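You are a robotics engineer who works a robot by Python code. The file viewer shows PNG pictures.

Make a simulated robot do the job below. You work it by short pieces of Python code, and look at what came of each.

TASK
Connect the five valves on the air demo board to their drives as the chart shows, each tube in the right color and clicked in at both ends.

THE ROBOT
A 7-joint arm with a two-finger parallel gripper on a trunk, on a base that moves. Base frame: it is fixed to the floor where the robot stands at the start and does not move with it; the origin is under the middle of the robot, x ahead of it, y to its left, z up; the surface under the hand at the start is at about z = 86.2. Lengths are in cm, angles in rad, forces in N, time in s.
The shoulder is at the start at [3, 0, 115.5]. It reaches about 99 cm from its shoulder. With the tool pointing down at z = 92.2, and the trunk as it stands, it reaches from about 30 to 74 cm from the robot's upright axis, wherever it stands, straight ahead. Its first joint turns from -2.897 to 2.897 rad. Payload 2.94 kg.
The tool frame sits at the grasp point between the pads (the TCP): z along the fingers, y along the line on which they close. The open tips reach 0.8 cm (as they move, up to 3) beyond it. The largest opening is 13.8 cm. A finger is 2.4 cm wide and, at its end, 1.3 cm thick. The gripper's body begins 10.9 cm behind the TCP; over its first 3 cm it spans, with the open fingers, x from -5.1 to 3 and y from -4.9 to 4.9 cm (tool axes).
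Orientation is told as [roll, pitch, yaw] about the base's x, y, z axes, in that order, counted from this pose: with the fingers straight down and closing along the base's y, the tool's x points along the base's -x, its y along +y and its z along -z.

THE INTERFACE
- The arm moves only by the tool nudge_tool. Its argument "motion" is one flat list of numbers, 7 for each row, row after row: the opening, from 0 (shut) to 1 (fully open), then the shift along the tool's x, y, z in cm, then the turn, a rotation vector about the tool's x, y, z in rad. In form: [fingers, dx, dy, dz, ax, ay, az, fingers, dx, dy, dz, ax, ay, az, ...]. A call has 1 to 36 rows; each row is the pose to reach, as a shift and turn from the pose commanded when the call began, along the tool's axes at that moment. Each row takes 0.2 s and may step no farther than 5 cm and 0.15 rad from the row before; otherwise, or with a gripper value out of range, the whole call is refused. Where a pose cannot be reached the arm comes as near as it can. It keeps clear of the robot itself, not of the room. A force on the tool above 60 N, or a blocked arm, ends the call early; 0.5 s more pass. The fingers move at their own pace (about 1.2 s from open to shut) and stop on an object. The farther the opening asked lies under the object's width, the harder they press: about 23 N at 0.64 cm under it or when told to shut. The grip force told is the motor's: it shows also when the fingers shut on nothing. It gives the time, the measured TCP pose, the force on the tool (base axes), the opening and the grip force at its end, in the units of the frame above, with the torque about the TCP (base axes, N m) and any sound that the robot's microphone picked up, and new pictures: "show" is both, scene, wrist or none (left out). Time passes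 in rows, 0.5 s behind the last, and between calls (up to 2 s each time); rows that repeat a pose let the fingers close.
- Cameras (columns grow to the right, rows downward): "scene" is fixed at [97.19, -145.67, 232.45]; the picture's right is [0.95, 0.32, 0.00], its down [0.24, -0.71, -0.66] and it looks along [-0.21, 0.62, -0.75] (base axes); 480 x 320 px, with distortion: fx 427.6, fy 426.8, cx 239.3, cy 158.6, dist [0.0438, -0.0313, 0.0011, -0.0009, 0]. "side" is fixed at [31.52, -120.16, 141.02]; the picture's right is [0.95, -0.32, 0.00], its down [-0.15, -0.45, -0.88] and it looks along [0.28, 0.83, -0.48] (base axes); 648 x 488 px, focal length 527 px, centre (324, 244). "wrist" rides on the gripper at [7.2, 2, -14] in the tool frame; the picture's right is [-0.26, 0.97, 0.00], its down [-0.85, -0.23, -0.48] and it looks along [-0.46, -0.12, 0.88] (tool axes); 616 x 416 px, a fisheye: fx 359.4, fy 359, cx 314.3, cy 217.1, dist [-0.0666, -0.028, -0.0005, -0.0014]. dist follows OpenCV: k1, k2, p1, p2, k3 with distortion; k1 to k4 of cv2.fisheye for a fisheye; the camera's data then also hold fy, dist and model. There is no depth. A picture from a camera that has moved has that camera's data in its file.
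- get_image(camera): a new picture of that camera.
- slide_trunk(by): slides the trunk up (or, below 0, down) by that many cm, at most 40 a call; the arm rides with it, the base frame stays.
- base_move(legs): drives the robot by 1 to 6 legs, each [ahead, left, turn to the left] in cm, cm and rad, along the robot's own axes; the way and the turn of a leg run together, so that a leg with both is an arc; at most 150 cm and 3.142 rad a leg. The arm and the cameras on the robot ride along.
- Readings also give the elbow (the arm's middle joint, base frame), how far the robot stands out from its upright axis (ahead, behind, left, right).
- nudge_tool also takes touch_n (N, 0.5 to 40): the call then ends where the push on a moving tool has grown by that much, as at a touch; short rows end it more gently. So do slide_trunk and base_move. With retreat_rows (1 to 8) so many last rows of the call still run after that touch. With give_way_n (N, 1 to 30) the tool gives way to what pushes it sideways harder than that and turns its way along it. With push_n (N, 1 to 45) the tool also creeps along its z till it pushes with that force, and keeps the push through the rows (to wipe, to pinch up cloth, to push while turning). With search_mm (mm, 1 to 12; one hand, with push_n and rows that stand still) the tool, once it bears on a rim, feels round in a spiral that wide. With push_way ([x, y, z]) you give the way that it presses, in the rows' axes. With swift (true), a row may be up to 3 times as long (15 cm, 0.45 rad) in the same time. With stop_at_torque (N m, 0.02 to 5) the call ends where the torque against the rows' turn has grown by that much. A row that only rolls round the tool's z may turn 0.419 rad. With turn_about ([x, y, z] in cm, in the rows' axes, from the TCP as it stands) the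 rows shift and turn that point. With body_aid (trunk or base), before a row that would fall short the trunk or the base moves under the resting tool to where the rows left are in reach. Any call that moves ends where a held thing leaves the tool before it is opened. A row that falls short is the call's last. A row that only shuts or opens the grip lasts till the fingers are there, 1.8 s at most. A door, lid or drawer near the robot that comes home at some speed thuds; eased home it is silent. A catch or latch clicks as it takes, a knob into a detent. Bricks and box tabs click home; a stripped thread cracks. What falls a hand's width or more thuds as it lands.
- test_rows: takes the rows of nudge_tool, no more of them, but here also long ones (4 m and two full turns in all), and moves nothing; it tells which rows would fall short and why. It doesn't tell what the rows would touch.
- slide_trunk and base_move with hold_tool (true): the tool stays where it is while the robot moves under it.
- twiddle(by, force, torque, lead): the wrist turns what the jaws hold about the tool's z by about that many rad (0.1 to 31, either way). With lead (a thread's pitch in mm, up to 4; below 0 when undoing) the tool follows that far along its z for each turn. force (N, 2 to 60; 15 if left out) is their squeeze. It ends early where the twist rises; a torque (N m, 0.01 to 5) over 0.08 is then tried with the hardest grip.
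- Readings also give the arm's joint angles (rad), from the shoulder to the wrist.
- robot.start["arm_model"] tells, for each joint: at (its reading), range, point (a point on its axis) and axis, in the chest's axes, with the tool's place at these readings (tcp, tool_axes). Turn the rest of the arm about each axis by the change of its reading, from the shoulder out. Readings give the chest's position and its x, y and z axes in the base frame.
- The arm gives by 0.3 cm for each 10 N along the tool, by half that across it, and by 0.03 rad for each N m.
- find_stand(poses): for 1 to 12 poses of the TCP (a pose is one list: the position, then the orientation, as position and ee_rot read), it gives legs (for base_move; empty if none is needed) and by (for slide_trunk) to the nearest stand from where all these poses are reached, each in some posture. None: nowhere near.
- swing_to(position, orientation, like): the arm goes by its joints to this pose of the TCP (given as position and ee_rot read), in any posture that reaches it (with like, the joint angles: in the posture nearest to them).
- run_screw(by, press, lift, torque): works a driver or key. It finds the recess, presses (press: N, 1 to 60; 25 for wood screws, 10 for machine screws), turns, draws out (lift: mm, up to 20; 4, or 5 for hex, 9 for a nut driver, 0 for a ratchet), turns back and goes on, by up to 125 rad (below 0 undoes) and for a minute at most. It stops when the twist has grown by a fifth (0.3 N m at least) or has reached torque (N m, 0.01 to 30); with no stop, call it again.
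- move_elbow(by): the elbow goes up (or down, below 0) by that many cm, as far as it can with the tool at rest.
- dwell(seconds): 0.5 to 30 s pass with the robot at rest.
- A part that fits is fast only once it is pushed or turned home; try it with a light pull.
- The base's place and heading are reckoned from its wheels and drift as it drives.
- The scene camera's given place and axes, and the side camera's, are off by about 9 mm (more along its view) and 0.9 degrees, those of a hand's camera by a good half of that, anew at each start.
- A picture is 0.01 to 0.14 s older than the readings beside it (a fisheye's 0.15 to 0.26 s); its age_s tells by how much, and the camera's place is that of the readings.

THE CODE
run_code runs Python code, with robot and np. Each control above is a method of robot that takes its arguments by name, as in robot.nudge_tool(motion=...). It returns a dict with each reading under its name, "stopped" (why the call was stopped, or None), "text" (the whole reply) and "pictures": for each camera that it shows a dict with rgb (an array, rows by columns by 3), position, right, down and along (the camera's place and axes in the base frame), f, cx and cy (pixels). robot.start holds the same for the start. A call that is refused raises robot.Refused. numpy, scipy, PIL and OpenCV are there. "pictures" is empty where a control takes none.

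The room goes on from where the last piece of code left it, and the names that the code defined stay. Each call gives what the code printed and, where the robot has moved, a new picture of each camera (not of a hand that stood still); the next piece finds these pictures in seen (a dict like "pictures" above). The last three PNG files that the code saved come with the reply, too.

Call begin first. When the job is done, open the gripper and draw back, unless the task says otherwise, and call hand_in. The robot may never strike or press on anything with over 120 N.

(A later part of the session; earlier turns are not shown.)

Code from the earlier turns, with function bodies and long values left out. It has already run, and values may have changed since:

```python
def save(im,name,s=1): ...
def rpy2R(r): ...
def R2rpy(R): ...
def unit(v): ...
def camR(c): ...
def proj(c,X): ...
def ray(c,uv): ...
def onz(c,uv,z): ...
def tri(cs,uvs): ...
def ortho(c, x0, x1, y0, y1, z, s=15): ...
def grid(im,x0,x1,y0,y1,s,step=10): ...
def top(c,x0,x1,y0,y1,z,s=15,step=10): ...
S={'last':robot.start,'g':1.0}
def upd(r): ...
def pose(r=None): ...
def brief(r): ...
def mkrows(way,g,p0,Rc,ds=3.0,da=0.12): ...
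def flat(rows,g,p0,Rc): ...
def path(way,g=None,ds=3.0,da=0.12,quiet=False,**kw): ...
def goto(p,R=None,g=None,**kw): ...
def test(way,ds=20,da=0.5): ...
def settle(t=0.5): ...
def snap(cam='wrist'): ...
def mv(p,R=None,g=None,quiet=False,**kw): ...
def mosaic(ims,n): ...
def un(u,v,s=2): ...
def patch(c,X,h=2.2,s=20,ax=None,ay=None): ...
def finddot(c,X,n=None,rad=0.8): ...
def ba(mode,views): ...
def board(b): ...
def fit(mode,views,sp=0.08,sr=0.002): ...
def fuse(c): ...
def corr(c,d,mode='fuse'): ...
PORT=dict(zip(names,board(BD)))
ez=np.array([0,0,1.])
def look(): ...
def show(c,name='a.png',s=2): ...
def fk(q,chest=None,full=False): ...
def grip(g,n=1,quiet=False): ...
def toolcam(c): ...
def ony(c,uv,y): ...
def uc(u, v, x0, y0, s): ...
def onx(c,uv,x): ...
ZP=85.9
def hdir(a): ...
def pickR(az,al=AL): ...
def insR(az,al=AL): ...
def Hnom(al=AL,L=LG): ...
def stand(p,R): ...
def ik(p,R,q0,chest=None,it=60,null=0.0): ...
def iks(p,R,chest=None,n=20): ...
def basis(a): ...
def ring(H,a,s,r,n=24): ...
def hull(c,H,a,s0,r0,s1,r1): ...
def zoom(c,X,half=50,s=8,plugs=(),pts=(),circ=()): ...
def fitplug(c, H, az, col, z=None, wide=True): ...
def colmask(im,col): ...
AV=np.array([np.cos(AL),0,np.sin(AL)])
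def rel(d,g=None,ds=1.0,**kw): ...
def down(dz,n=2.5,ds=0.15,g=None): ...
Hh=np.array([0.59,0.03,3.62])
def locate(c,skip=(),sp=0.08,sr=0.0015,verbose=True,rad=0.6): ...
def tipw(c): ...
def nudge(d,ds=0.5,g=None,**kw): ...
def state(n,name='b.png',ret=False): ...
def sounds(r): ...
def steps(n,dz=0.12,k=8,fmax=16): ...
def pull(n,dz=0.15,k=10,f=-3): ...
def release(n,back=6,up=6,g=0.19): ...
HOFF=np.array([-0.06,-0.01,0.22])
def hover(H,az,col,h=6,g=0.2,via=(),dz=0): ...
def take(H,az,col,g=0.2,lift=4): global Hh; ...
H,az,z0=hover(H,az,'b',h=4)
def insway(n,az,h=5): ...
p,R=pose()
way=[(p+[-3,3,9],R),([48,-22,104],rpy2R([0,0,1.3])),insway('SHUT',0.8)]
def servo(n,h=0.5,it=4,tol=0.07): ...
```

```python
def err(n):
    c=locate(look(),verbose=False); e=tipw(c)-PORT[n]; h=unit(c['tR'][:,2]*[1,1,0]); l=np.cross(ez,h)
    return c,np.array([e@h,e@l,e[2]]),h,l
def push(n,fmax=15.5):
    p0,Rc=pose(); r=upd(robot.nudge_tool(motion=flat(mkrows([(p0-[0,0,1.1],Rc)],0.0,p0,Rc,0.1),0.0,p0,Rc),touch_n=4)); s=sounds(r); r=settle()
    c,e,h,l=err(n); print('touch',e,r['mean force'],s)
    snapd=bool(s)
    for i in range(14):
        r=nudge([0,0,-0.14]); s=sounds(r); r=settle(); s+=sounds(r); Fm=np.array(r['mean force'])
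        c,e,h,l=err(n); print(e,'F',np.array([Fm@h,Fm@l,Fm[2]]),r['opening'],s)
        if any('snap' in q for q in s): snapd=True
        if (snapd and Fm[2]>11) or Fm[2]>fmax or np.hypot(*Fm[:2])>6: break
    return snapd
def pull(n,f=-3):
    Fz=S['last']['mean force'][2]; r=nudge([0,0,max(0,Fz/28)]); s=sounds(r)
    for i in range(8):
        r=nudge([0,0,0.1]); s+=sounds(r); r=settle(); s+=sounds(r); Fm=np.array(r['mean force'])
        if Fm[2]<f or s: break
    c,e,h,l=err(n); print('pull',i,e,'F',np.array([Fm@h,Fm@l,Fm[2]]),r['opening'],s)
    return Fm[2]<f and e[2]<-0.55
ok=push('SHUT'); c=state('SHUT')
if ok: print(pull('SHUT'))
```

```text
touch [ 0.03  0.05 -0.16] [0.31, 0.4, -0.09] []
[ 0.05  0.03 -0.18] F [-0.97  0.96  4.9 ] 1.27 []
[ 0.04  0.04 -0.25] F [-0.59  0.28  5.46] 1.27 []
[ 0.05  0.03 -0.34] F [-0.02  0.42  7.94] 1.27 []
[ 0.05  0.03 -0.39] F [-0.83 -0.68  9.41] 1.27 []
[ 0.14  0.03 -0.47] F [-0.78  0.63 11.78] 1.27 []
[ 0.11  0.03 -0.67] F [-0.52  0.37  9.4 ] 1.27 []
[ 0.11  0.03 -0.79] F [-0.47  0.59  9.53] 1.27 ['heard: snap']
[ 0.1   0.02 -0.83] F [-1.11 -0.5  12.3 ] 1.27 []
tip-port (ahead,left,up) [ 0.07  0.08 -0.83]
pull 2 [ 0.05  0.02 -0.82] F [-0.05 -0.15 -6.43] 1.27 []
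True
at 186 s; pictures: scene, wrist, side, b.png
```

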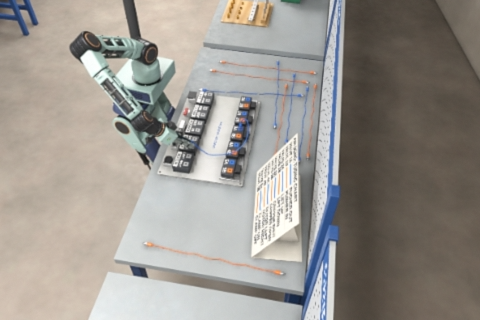

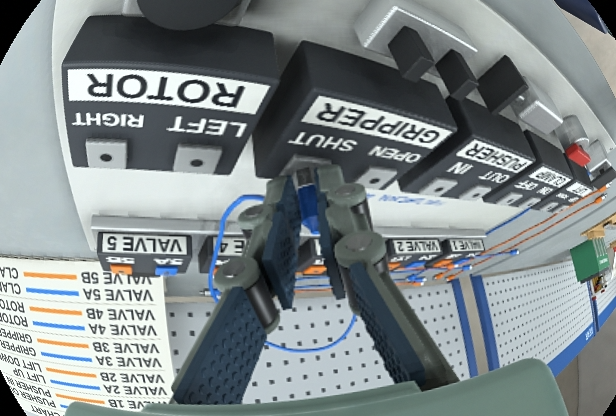

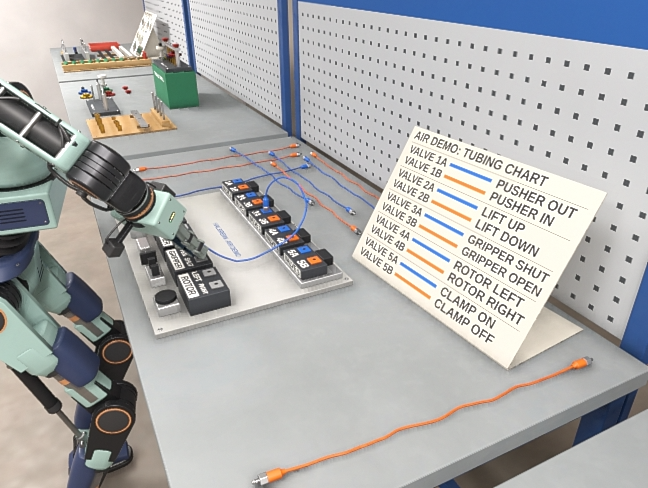

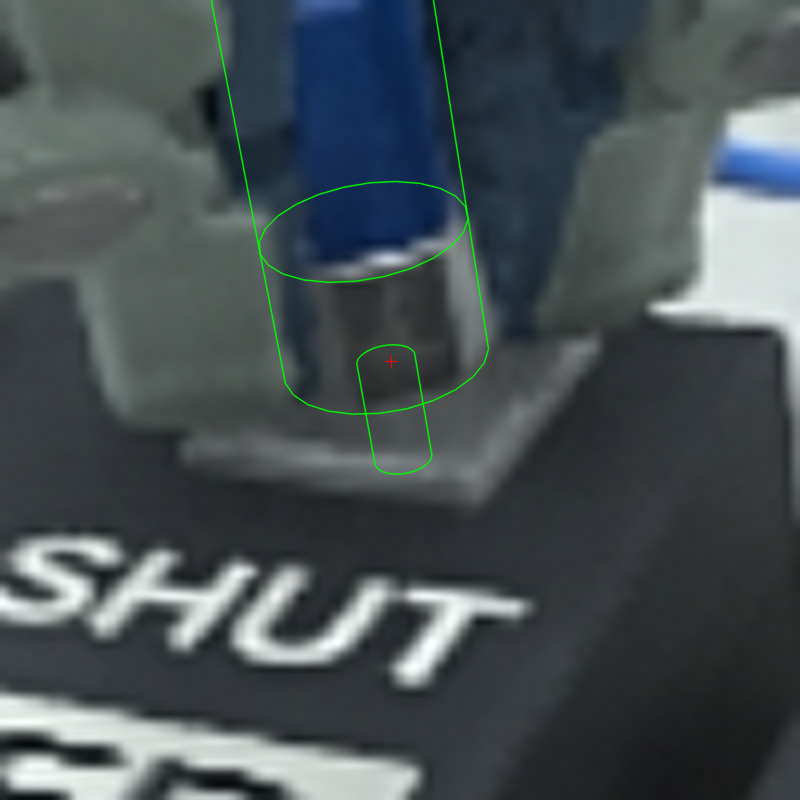

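```python
release('SHUT',back=5,up=7); mv([42,-18,112],rpy2R([0,0,0.3]),g=0.6); c=locate(look()); show(c,'a.png')
def sideview(name='b.png'): save(snap('side')['rgb'][120:350,100:400],name,4)
sideview()
```

```text
t 189.2 p [32.96, -30.95, 104.16] rot [-0.003, -0.699, 0.802] F [0.4, -0.7, -0.2] T [0.02, -0.03, -0.01] open 2.64 ff 0.0 q [ 1.99  0.76  1.11  1.86  0.02  1.04 -1.78] stop None
    ["joints allow a turn about the tool's z of: [5.411, -2.269]"]
t 191.7 p [41.97, -17.92, 112.14] rot [-0.003, 0.004, 0.302] F [0.7, 0.3, -0.5] T [-0.01, -0.01, 0.0] open 8.22 ff 0.1 q [ 1.26  0.27  0.97  1.82 -0.25  1.18 -0.51] stop None
    ['mean force: [0.18, -0.09, 0.04]']
locate ['3B', '4A', '4B', 'DOWN', 'ON', 'OFF', 'OUT', 'IN', 'OPEN', 'LEFT', 'RIGHT'] res [0.1 0.  0.1 0.  0.  0.1 0.  0.  0.1 0.1 0.1] shift [ 0.02 -0.    0.02]
at 192 s; pictures: scene, wrist, side, a.png, b.png
```

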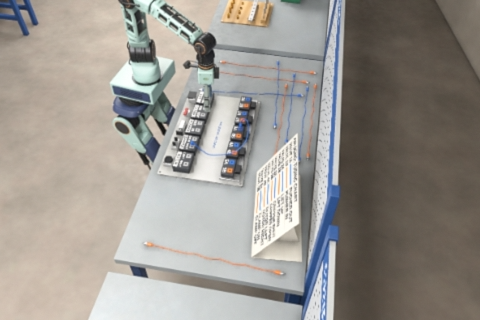

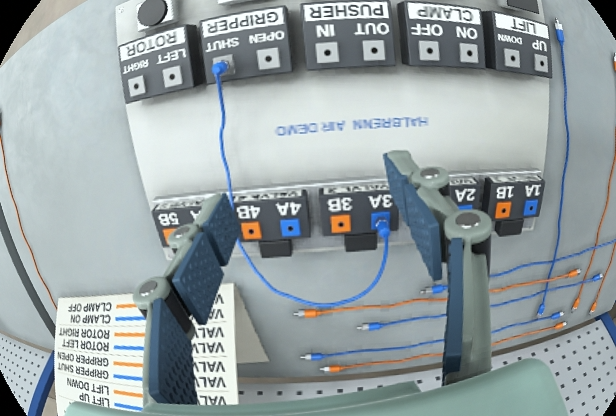

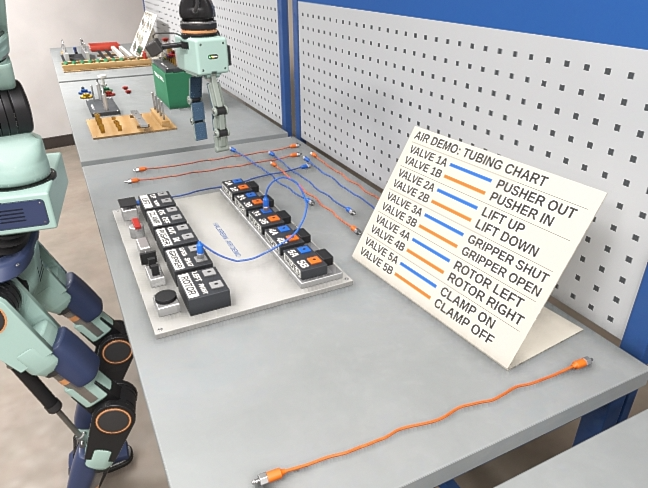

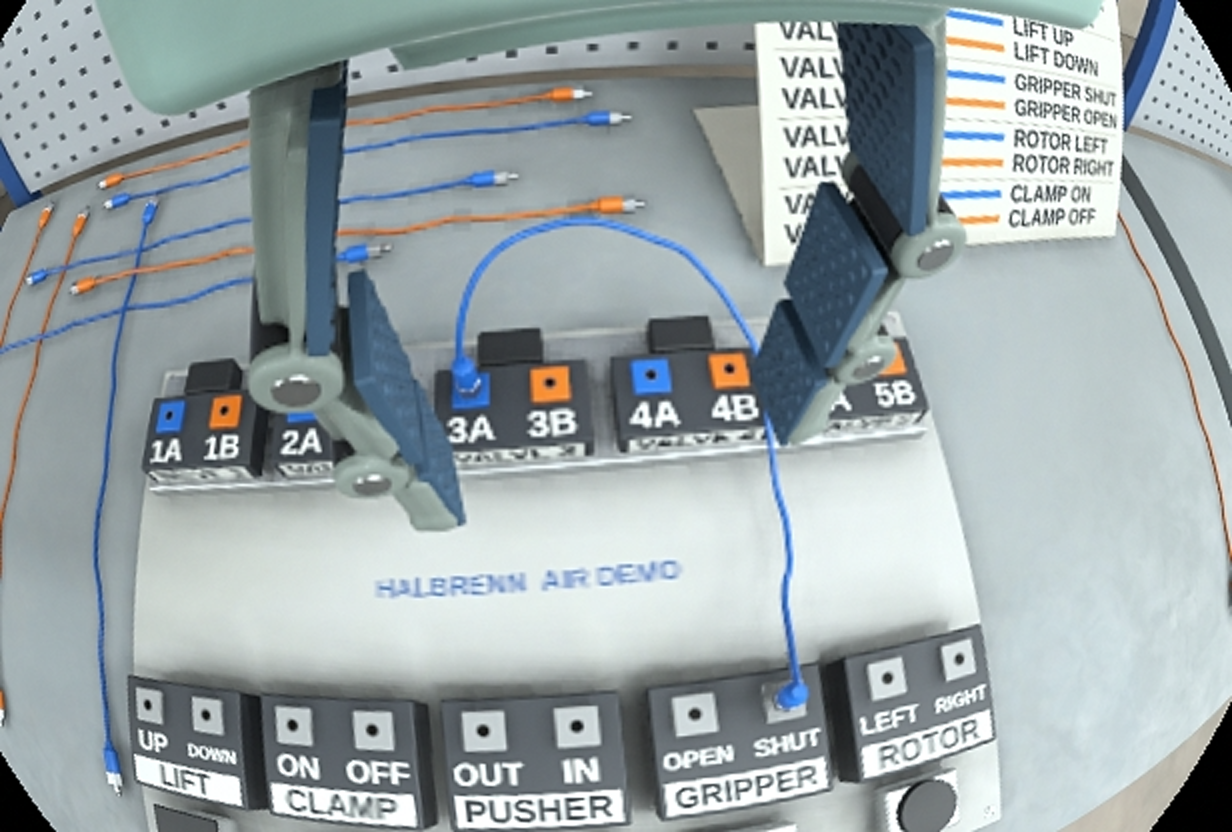

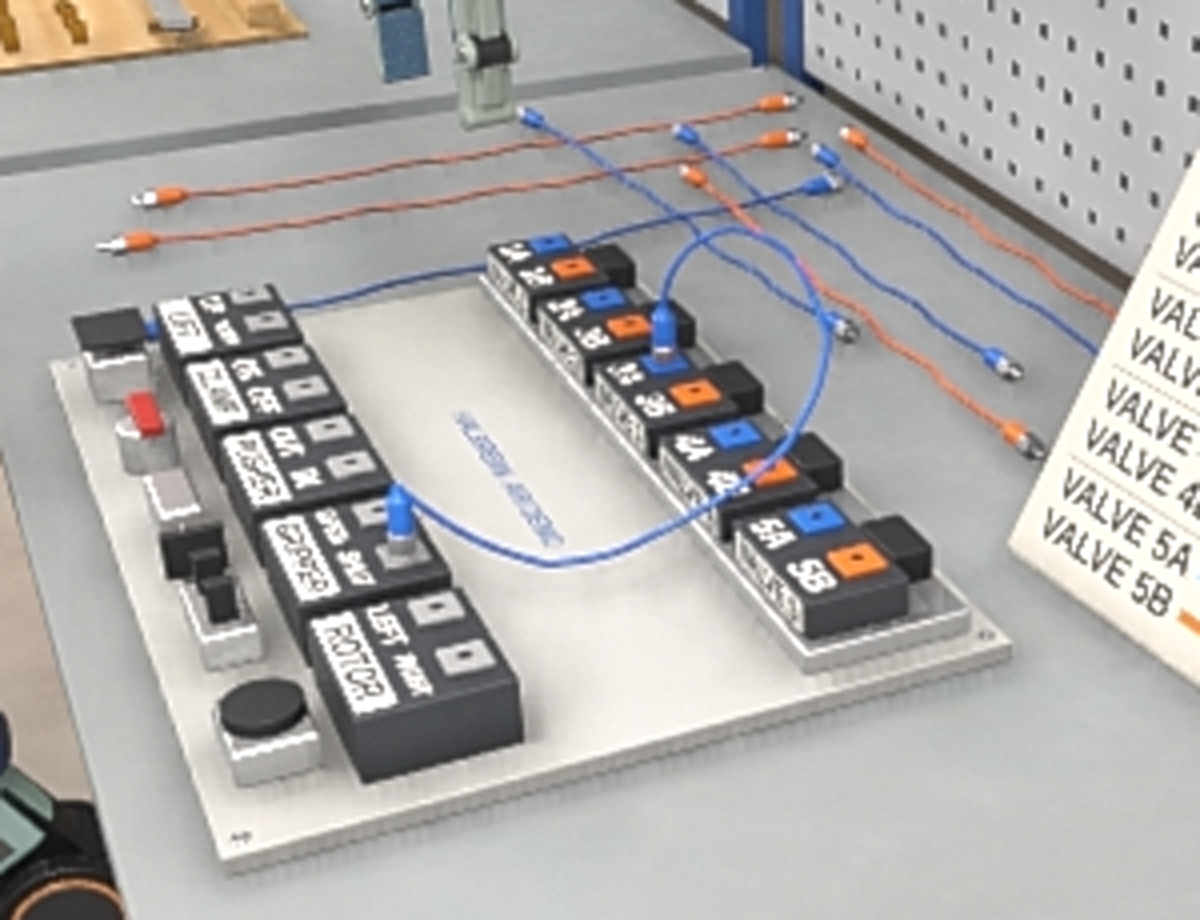

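```python
def pickway(H,az,h): 
    R=pickR(az); return (np.array(H)-R@Hnom()+[0,0,h],R)
H=np.array([73.4,-18.6,ZP]); az=-1.42
via=[([55,-8,110],rpy2R([0,0.2,1.2])),pickway(H,az,15)]
print(test(via+[pickway(H,az,6),pickway(H,az,0)]))
```

```text
every row is in reach
at 192 s; pictures: scene, wrist, side
```

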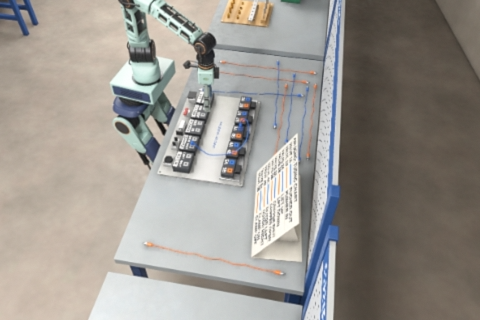

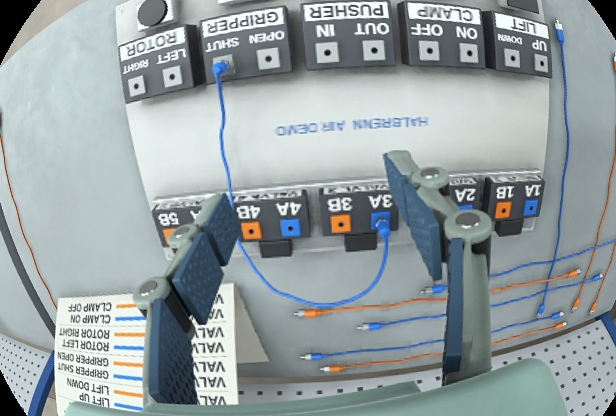

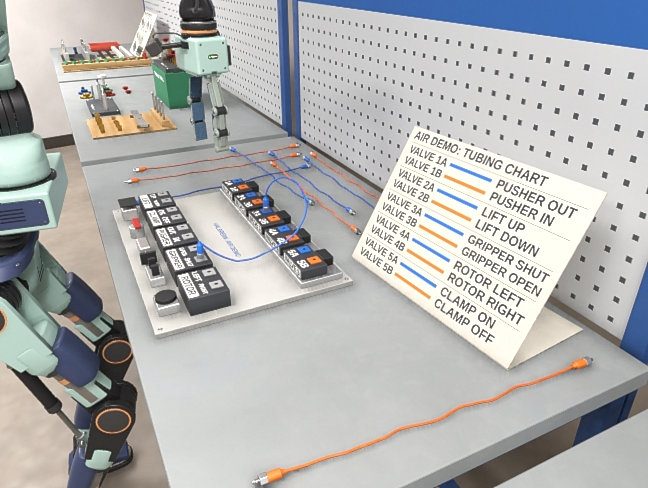

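```python
H,az,z0=hover(H,az,'o',via=via); brief(S['last']); print(S['last']['elbow']); save(z0,'b.png')
c=take(H,az,'o')
```

```text
hover fit [ 73.27 -18.53  85.9 ] -1.435 591
t 196.4 p [73.01, -15.26, 93.98] rot [-0.006, 0.869, 1.716] F [-0.3, 0.5, -0.5] T [-0.02, -0.02, 0.0] open 2.8 ff 0.0 q [ 0.14  1.25  0.55  0.88 -1.45  1.41 -1.13] stop None
    ['mean force: [0.32, 0.06, -0.01]']
[37.72, -3.24, 123.87]
near fit [ 73.26 -18.52  85.9 ] -1.427 889
down: z-nom 0.10 touch Ht [0.54 0.07 3.73] along err 0.11 daz -0.00 1003
opening 1.26 22.9
at 205 s; pictures: scene, wrist, side, b.png, a.png
```

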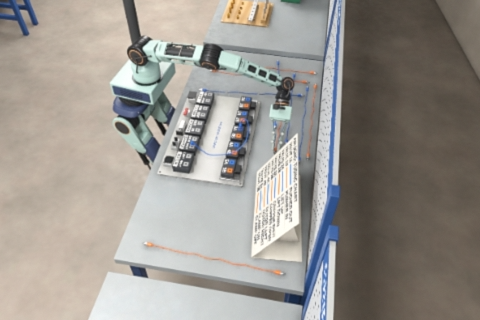

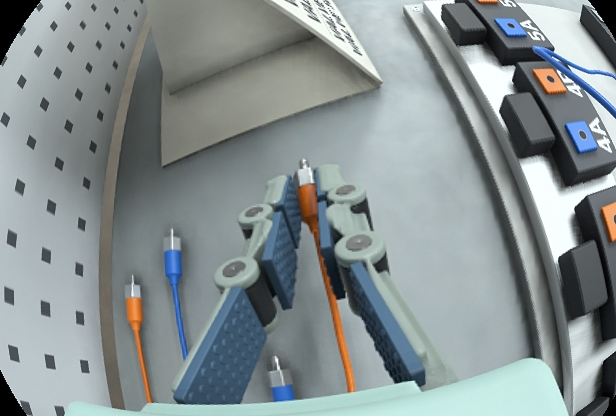

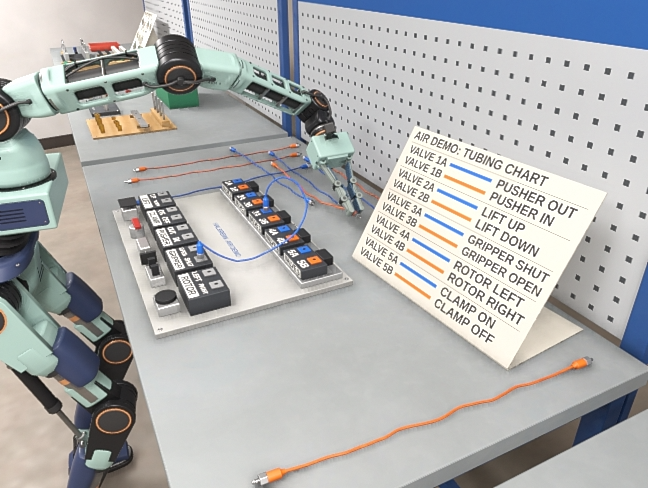

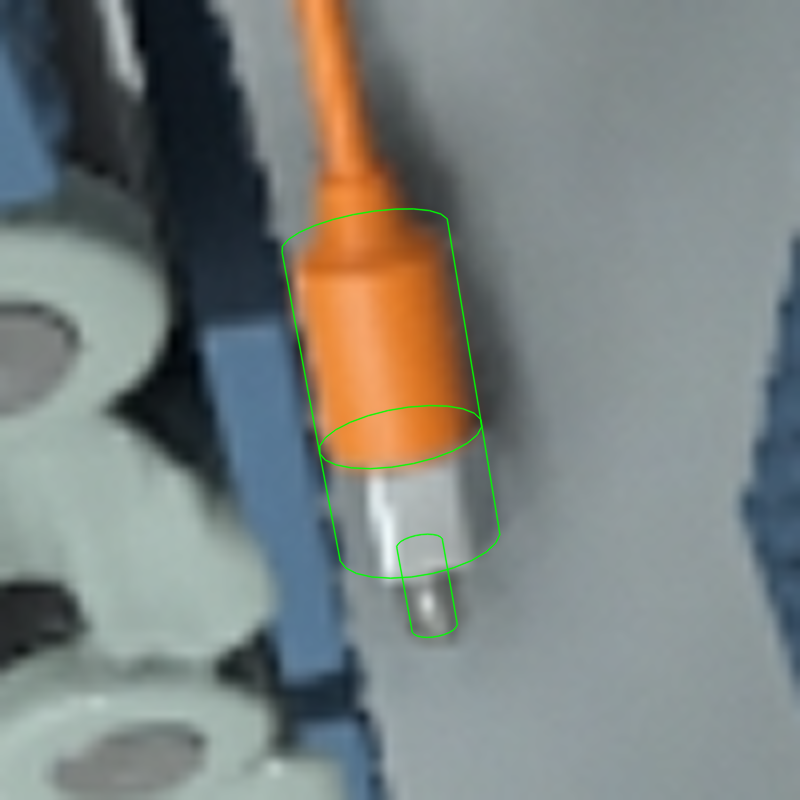

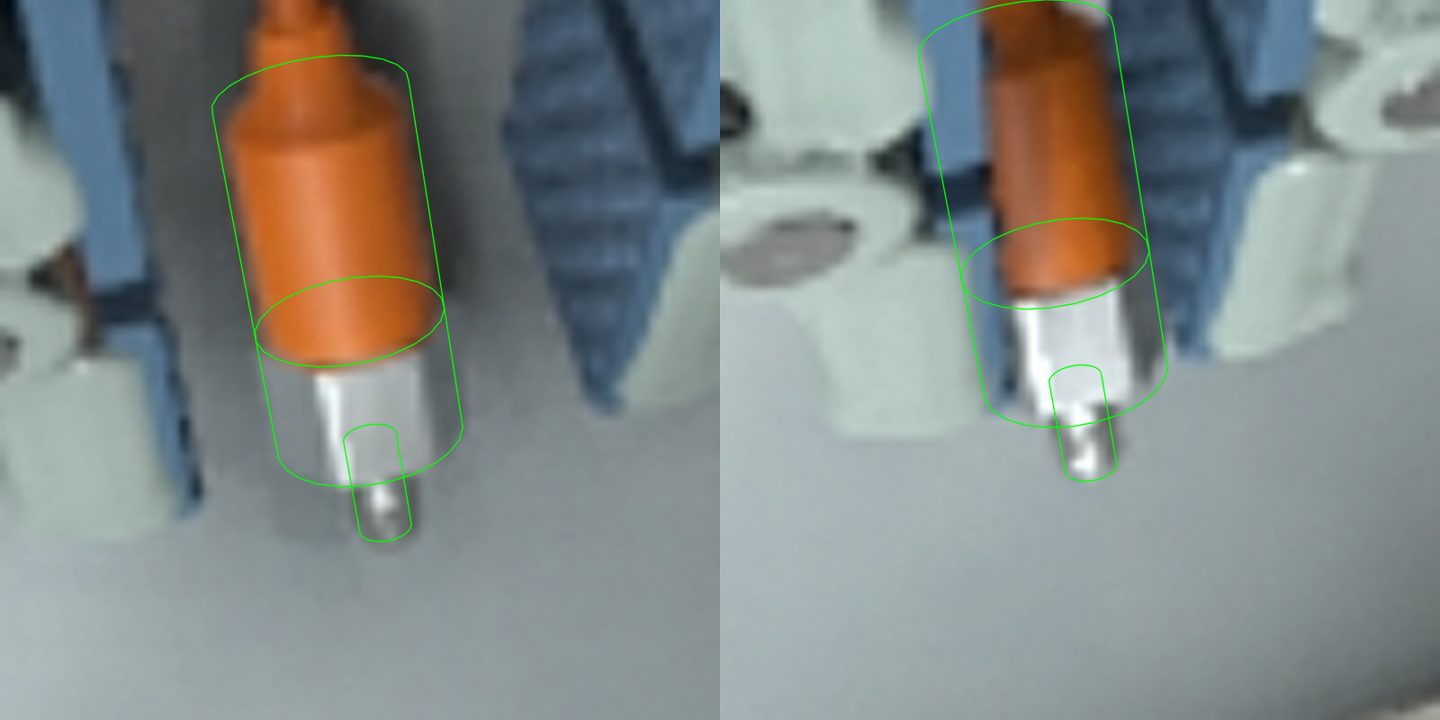

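```python
p,R=pose()
way=[(p+[-3,6,12],R),([56,-10,108],rpy2R([0,0,1.0])),insway('3B',0.3,8),insway('3B',0.3,4)]
print(test(way+[insway('3B',0.3,0)]))
path(way,ds=2,da=0.1); settle(); servo('3B'); c=state('3B','a.png'); sideview()
```

```text
every row is in reach
t 212.0 p [52.92, -14.48, 97.32] rot [-0.004, -0.697, 0.304] F [0.3, -0.7, 0.1] T [0.0, 0.02, 0.02] open 1.26 ff 22.7 q [ 1.37  0.69  1.    2.19 -0.4   0.07 -0.54] stop None
    ["joints allow a turn about the tool's z of: [5.236, -3.316]"]
locate ['1A', '1B', '2A', '2B', '3B', '4A', '4B', '5A', '5B'] res [0.1 0.  0.  0.1 0.  0.  0.  0.1 0.1] shift [ 0.03 -0.02 -0.03]
err [-0.37 -0.13 -2.39]
err [ 0.19 -0.1  -0.05]
err [0.03 0.07 0.05]
tilt [-0. -0. -1.]
tip-port (ahead,left,up) [-0.04 -0.06  0.45]
at 216 s; pictures: scene, wrist, side, a.png, b.png
```

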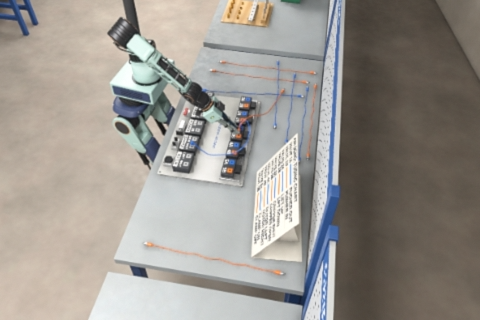

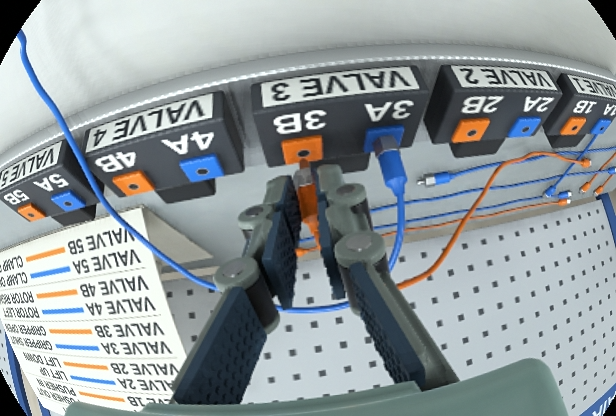

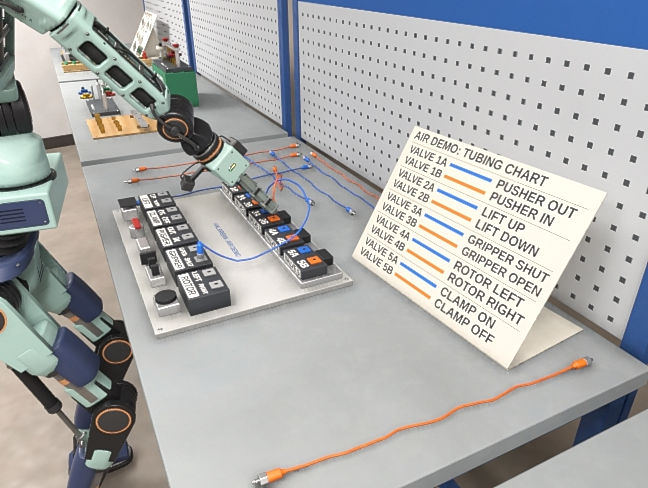

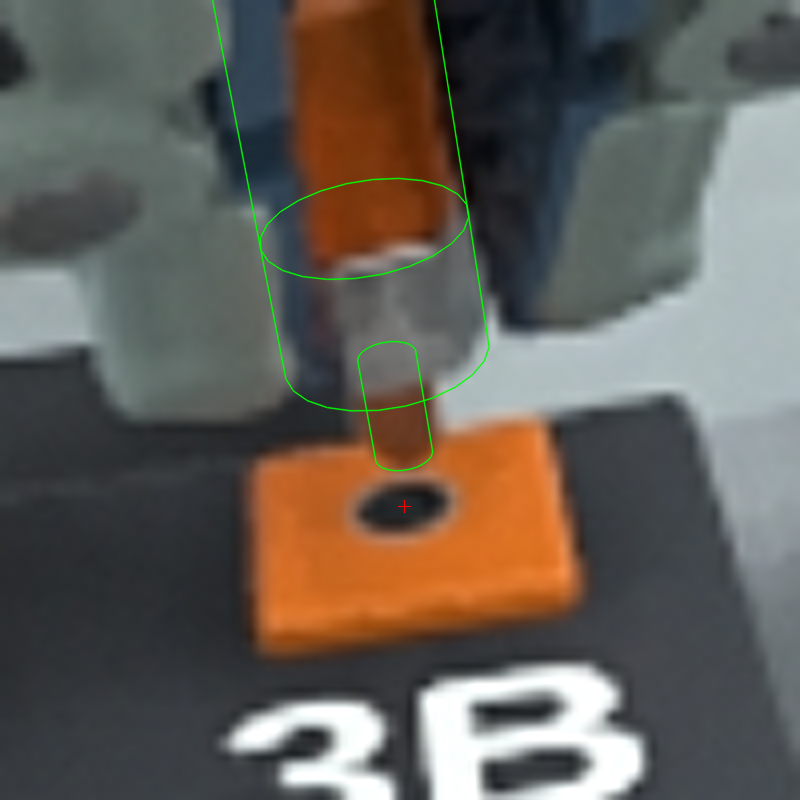

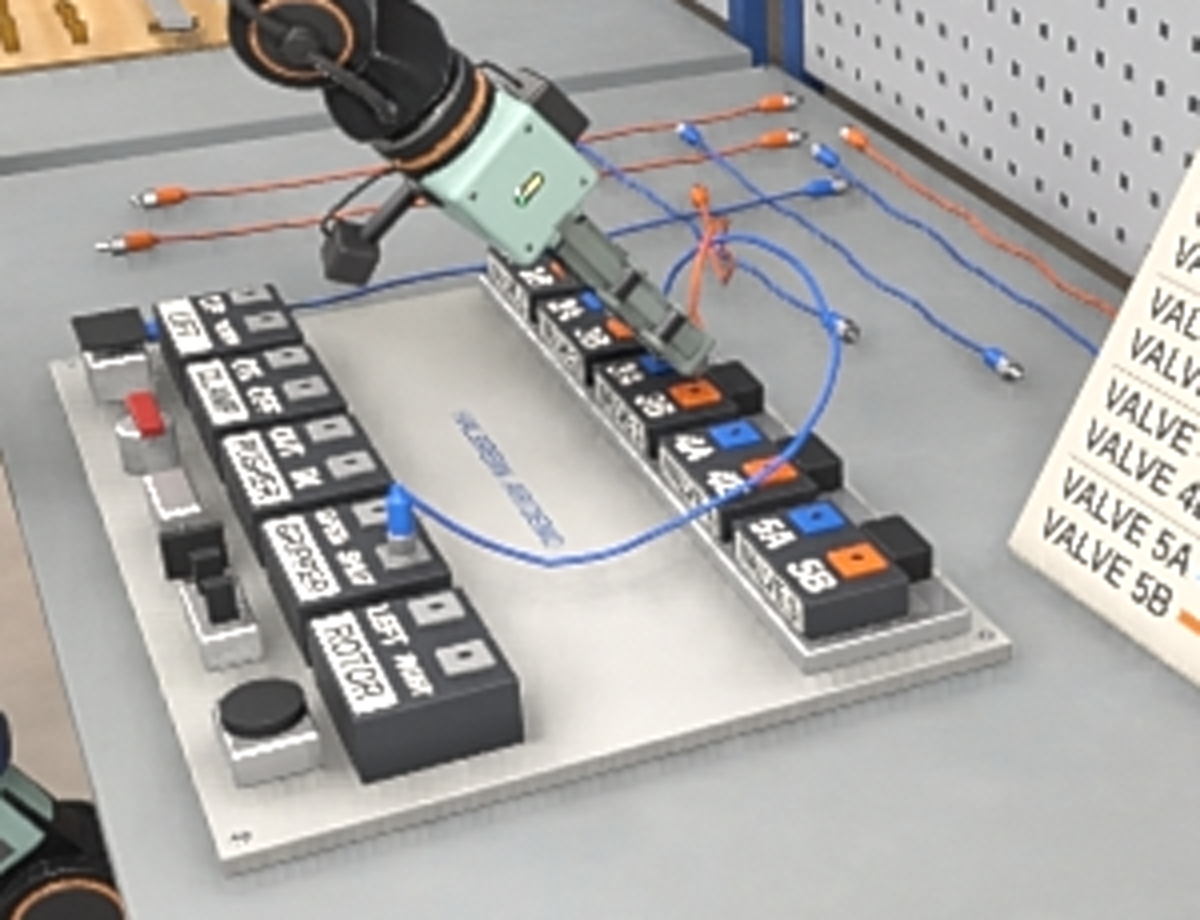

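```python
def finish(n,back=5,up=7):
    ok=push(n); c=state(n,'a.png')
    if ok and pull(n): release(n,back,up); print(n,'DONE'); return True
    print('NOT SEATED'); return False
if finish('3B'):
    mv([50,10,112],rpy2R([0,0.1,-0.6]),g=0.6); c=locate(look()); save(top(c,45,85,-20,50,ZP,20,5),'b.png')
```

```text
touch [ 0.01 -0.02 -0.16] [-0.24, 2.54, 0.79] []
[ 0.01 -0.02 -0.16] F [-0.12  3.11  2.66] 1.26 []
[ 0.03 -0.05 -0.23] F [-0.81  2.91  5.39] 1.26 []
[ 0.11 -0.07 -0.32] F [-1.54  2.56  5.49] 1.26 []
[ 0.15 -0.07 -0.38] F [-1.39  1.27  7.7 ] 1.26 []
[ 0.19 -0.06 -0.42] F [-1.11  1.39  9.89] 1.26 []
[ 0.18 -0.06 -0.44] F [-0.01  1.12 10.7 ] 1.26 []
[ 0.19 -0.07 -0.49] F [-0.47  2.59 12.32] 1.26 []
[ 0.17 -0.07 -0.82] F [-0.41  2.95 10.71] 1.26 ['heard: snap']
[ 0.16 -0.06 -0.84] F [ 0.4   1.82 10.77] 1.26 []
[ 0.17 -0.07 -0.87] F [-2.17  3.89 15.29] 1.26 []
tip-port (ahead,left,up) [ 0.18 -0.04 -0.87]
pull 3 [ 0.   -0.05 -0.85] F [ 2.09  1.82 -4.43] 1.26 []
t 235.5 p [49.53, -15.52, 104.62] rot [-0.004, -0.693, 0.301] F [0.3, 0.3, -0.4] T [0.05, 0.0, 0.01] open 2.66 ff 0.1 q [ 1.71  0.62  1.35  2.22 -0.35  0.27 -0.56] stop None
    ["joints allow a turn about the tool's z of: [4.887, -3.142]"]
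3B DONE
t 238.4 p [49.93, 9.82, 111.93] rot [0.002, 0.099, -0.601] F [0.6, 0.2, 0.2] T [0.01, -0.02, -0.03] open 8.33 ff 0.0 q [ 0.47  0.48  0.88  1.57 -0.3   1.32  1.04] stop None
    ['mean force: [-0.12, 0.08, 0.18]']
locate ['1A', '1B', '2A', '2B', 'UP'] res [0.1 0.  0.  0.  0.1] shift [-0.03  0.01 -0.03]
at 238 s; pictures: scene, wrist, side, a.png, b.png
```

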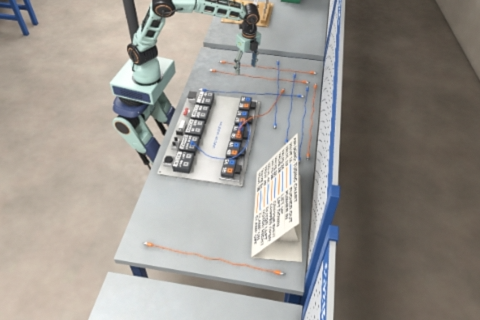

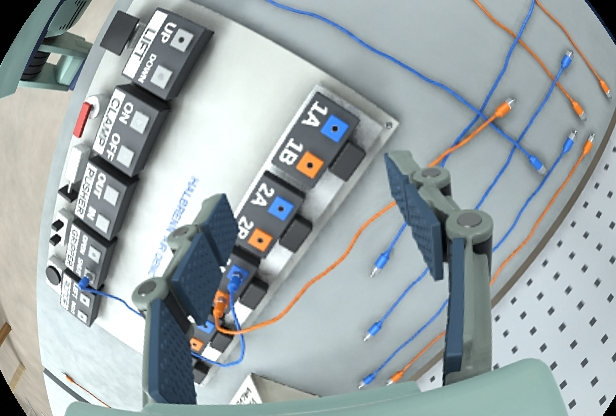

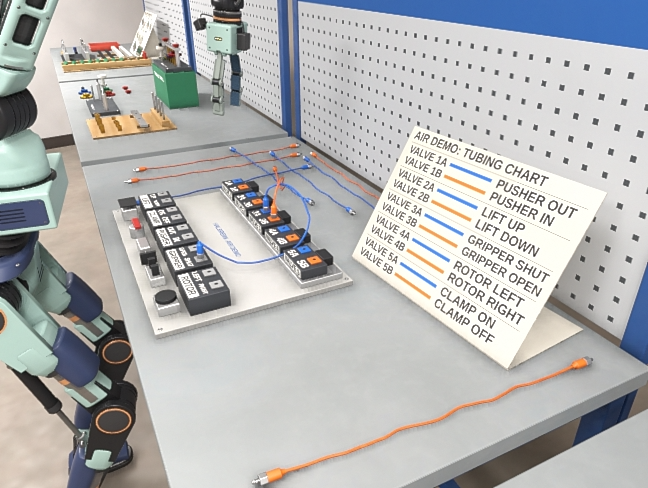

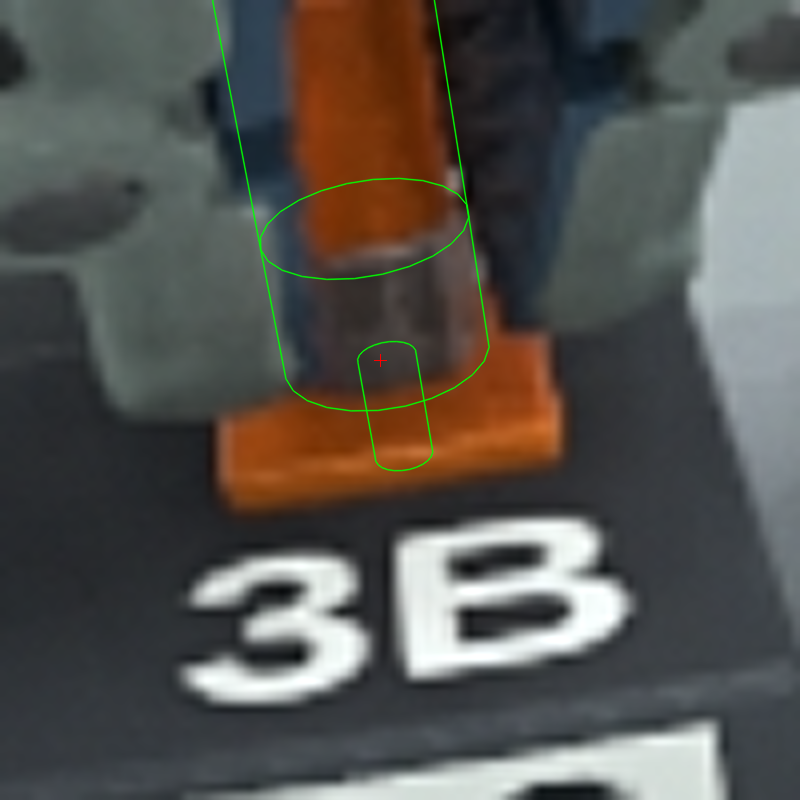

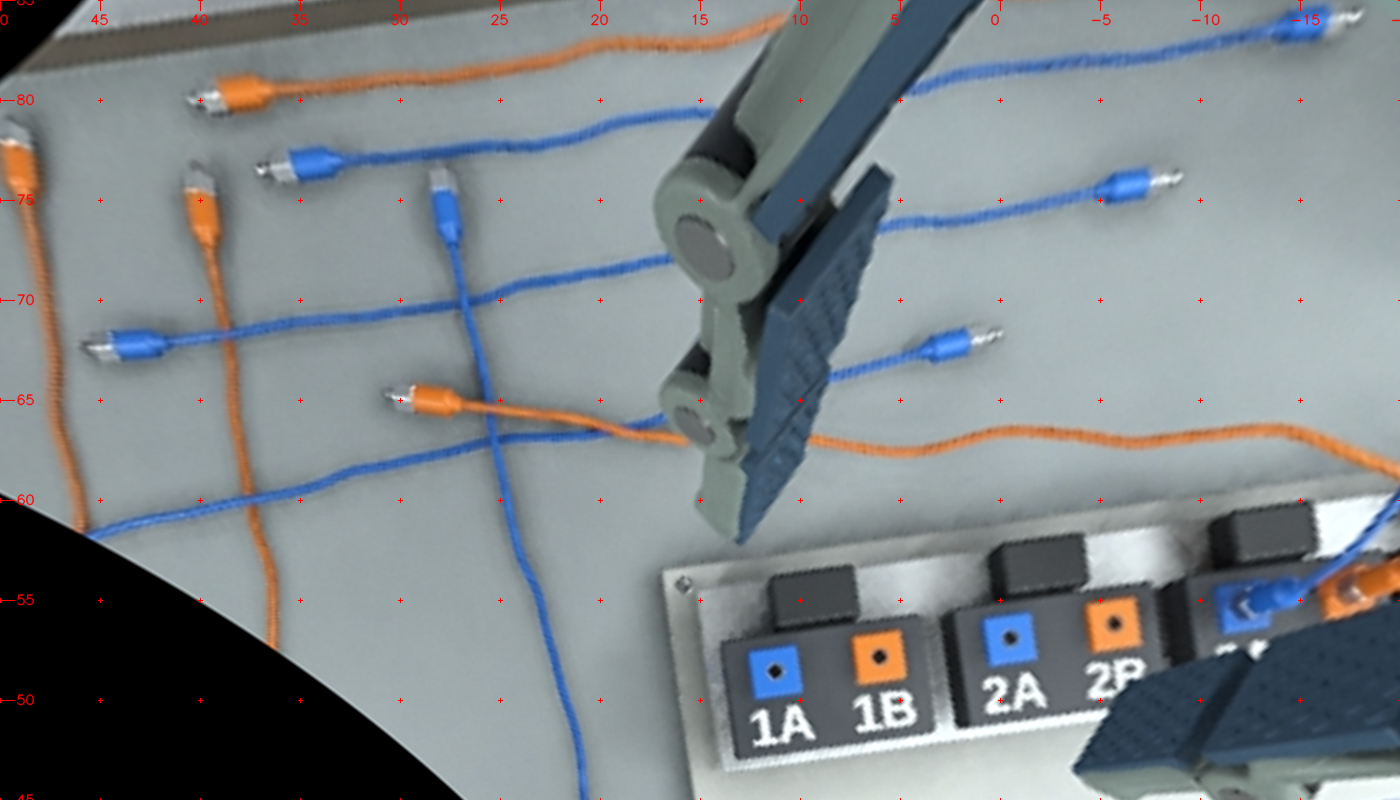

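```python
H,az,sc=fitplug(c,np.array([65.1,30.1,ZP]),1.48,'o'); print(H,az)
print(test([pickway(H,az,12),pickway(H,az,0)]))
H,az,z0=hover(H,az,'o',via=[pickway(H,az,12)]); brief(S['last']); print(S['last']['elbow']); save(z0,'b.png')
c=take(H,az,'o',g=0.16)
```

```text
[65.23 30.09 85.9 ] 1.4359874903097953
every row is in reach
hover fit [65.45 30.   85.9 ] 1.361 599
t 242.1 p [65.04, 27.0, 93.9] rot [0.006, 0.873, -1.7] F [-0.6, -0.7, -0.3] T [0.0, -0.02, -0.02] open 2.75 ff 0.0 q [0.37 1.16 0.83 1.35 0.19 0.66 1.55] stop None
    ['mean force: [-0.07, 0.11, 0.06]']
[35.66, -9.73, 127.22]
near fit [65.4  29.84 85.9 ] 1.37 748
down: z-nom 0.01 touch Ht [0.47 0.12 3.5 ] along err -0.11 daz -0.01 1041
opening 1.27 22.3
at 251 s; pictures: scene, wrist, side, b.png, a.png
```

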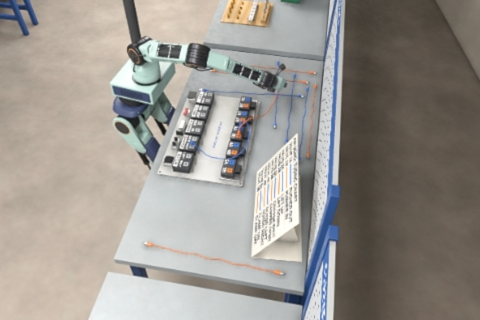

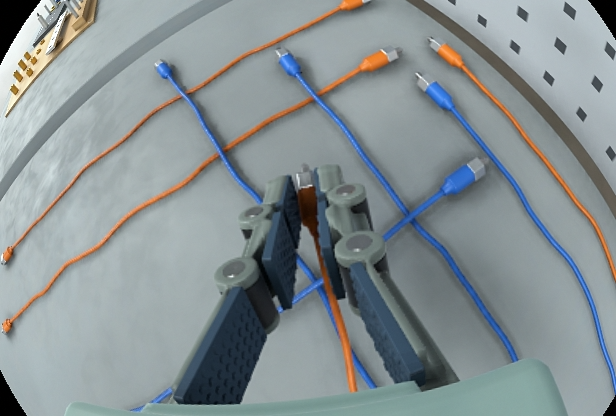

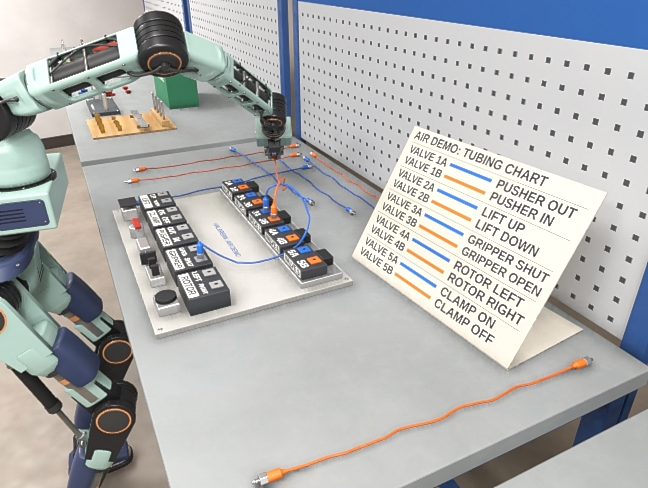

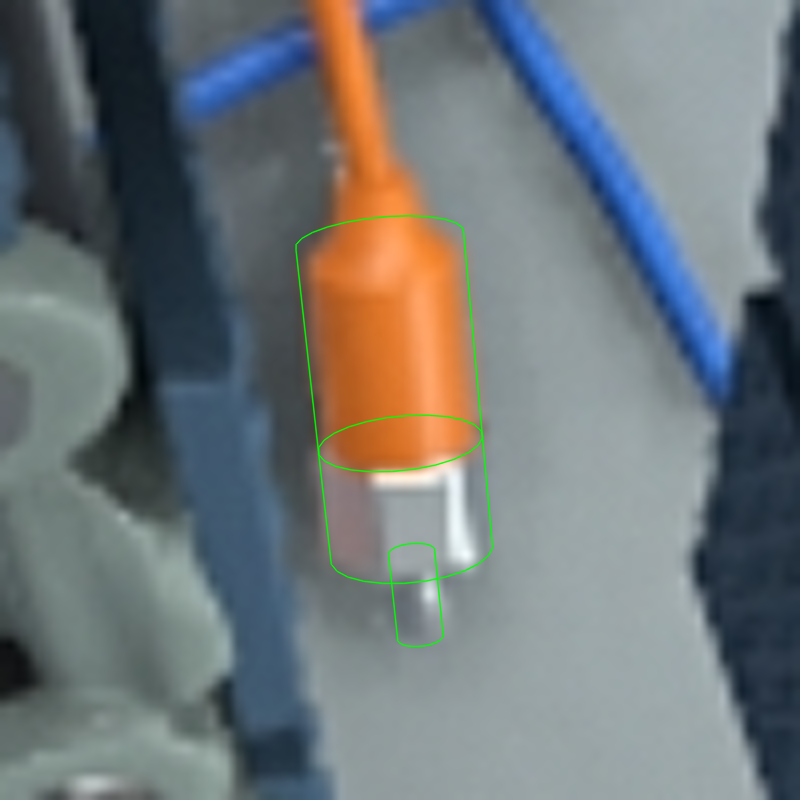

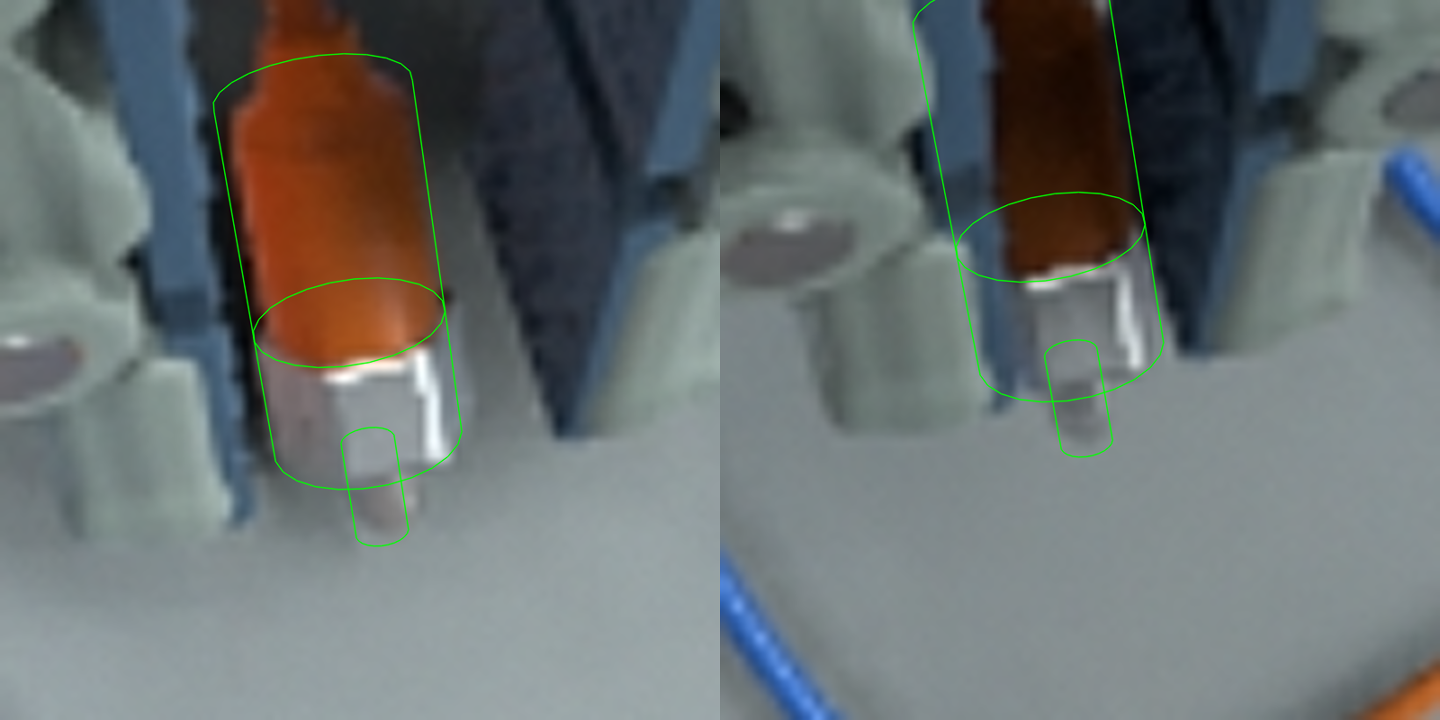

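```python
Hh=Hh+[0,-0.03,0]-0.04*AV
p,R=pose()
for a in [0.14,0.35,0.6]:
    way=[(p+[-2,-8,11],R),([52,2,112],rpy2R([0,0,-0.7])),([44,-18,110],rpy2R([0,-0.1,0.2])),insway('OPEN',a,9),insway('OPEN',a,4)]
    print(a,test(way+[insway('OPEN',a,0)]))
```

```text
0.14 every row is in reach
0.35 every row is in reach
0.6 every row is in reach
at 251 s; pictures: scene, wrist, side
```

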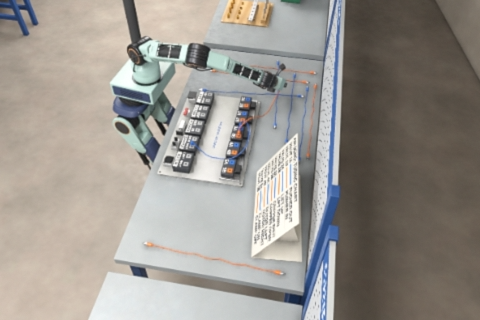

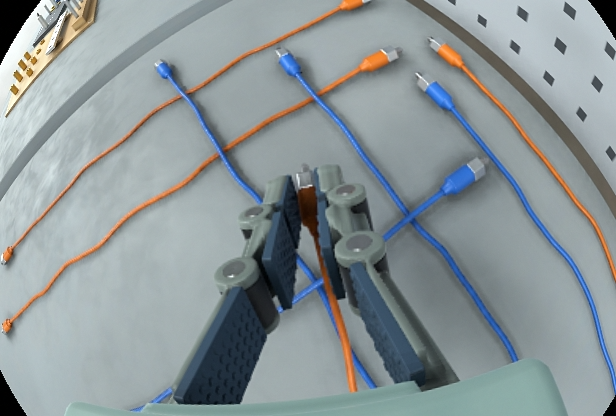

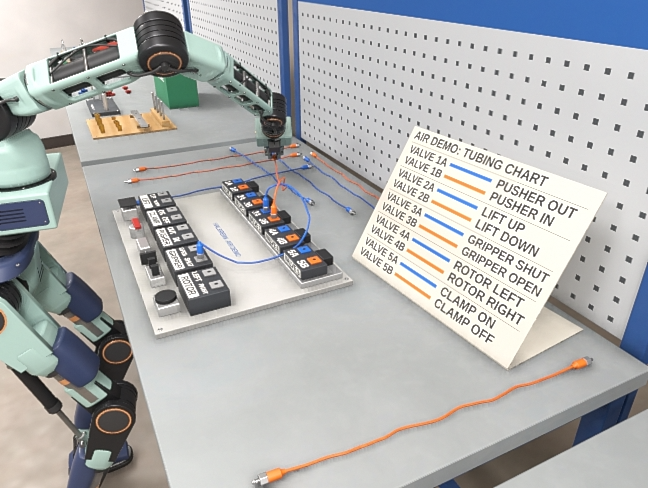

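```python
a=0.3
way=[(p+[-2,-8,11],R),([52,2,112],rpy2R([0,0,-0.7])),([44,-18,110],rpy2R([0,-0.1,0.2])),insway('OPEN',a,9),insway('OPEN',a,4)]
r=path(way,ds=2,da=0.1,touch_n=5); settle()
if not r['stopped']: servo('OPEN'); c=state('OPEN','a.png')
sideview()
```

```text
t 282.5 p [34.36, -23.15, 97.18] rot [0.001, -0.693, 0.299] F [0.4, 0.4, 0.7] T [0.02, 0.01, 0.01] open 1.27 ff 23.2 q [ 2.16  0.75  1.25  2.4  -0.08  0.29 -1.3 ] stop None
    ["joints allow a turn about the tool's z of: [5.411, -2.793]"]
locate ['5B', 'DOWN', 'ON', 'OFF', 'OUT', 'IN', 'OPEN', 'LEFT', 'RIGHT'] res [0.2 0.1 0.  0.  0.1 0.1 0.1 0.1 0.1] shift [-0.02  0.01 -0.05]
err [-0.23 -0.04 -2.44]
err [ 0.14 -0.14 -0.02]
err [-0.02  0.02 -0.02]
tilt [-0.01 -0.   -1.  ]
tip-port (ahead,left,up) [ 0.02 -0.02  0.52]
at 286 s; pictures: scene, wrist, side, a.png, b.png
```

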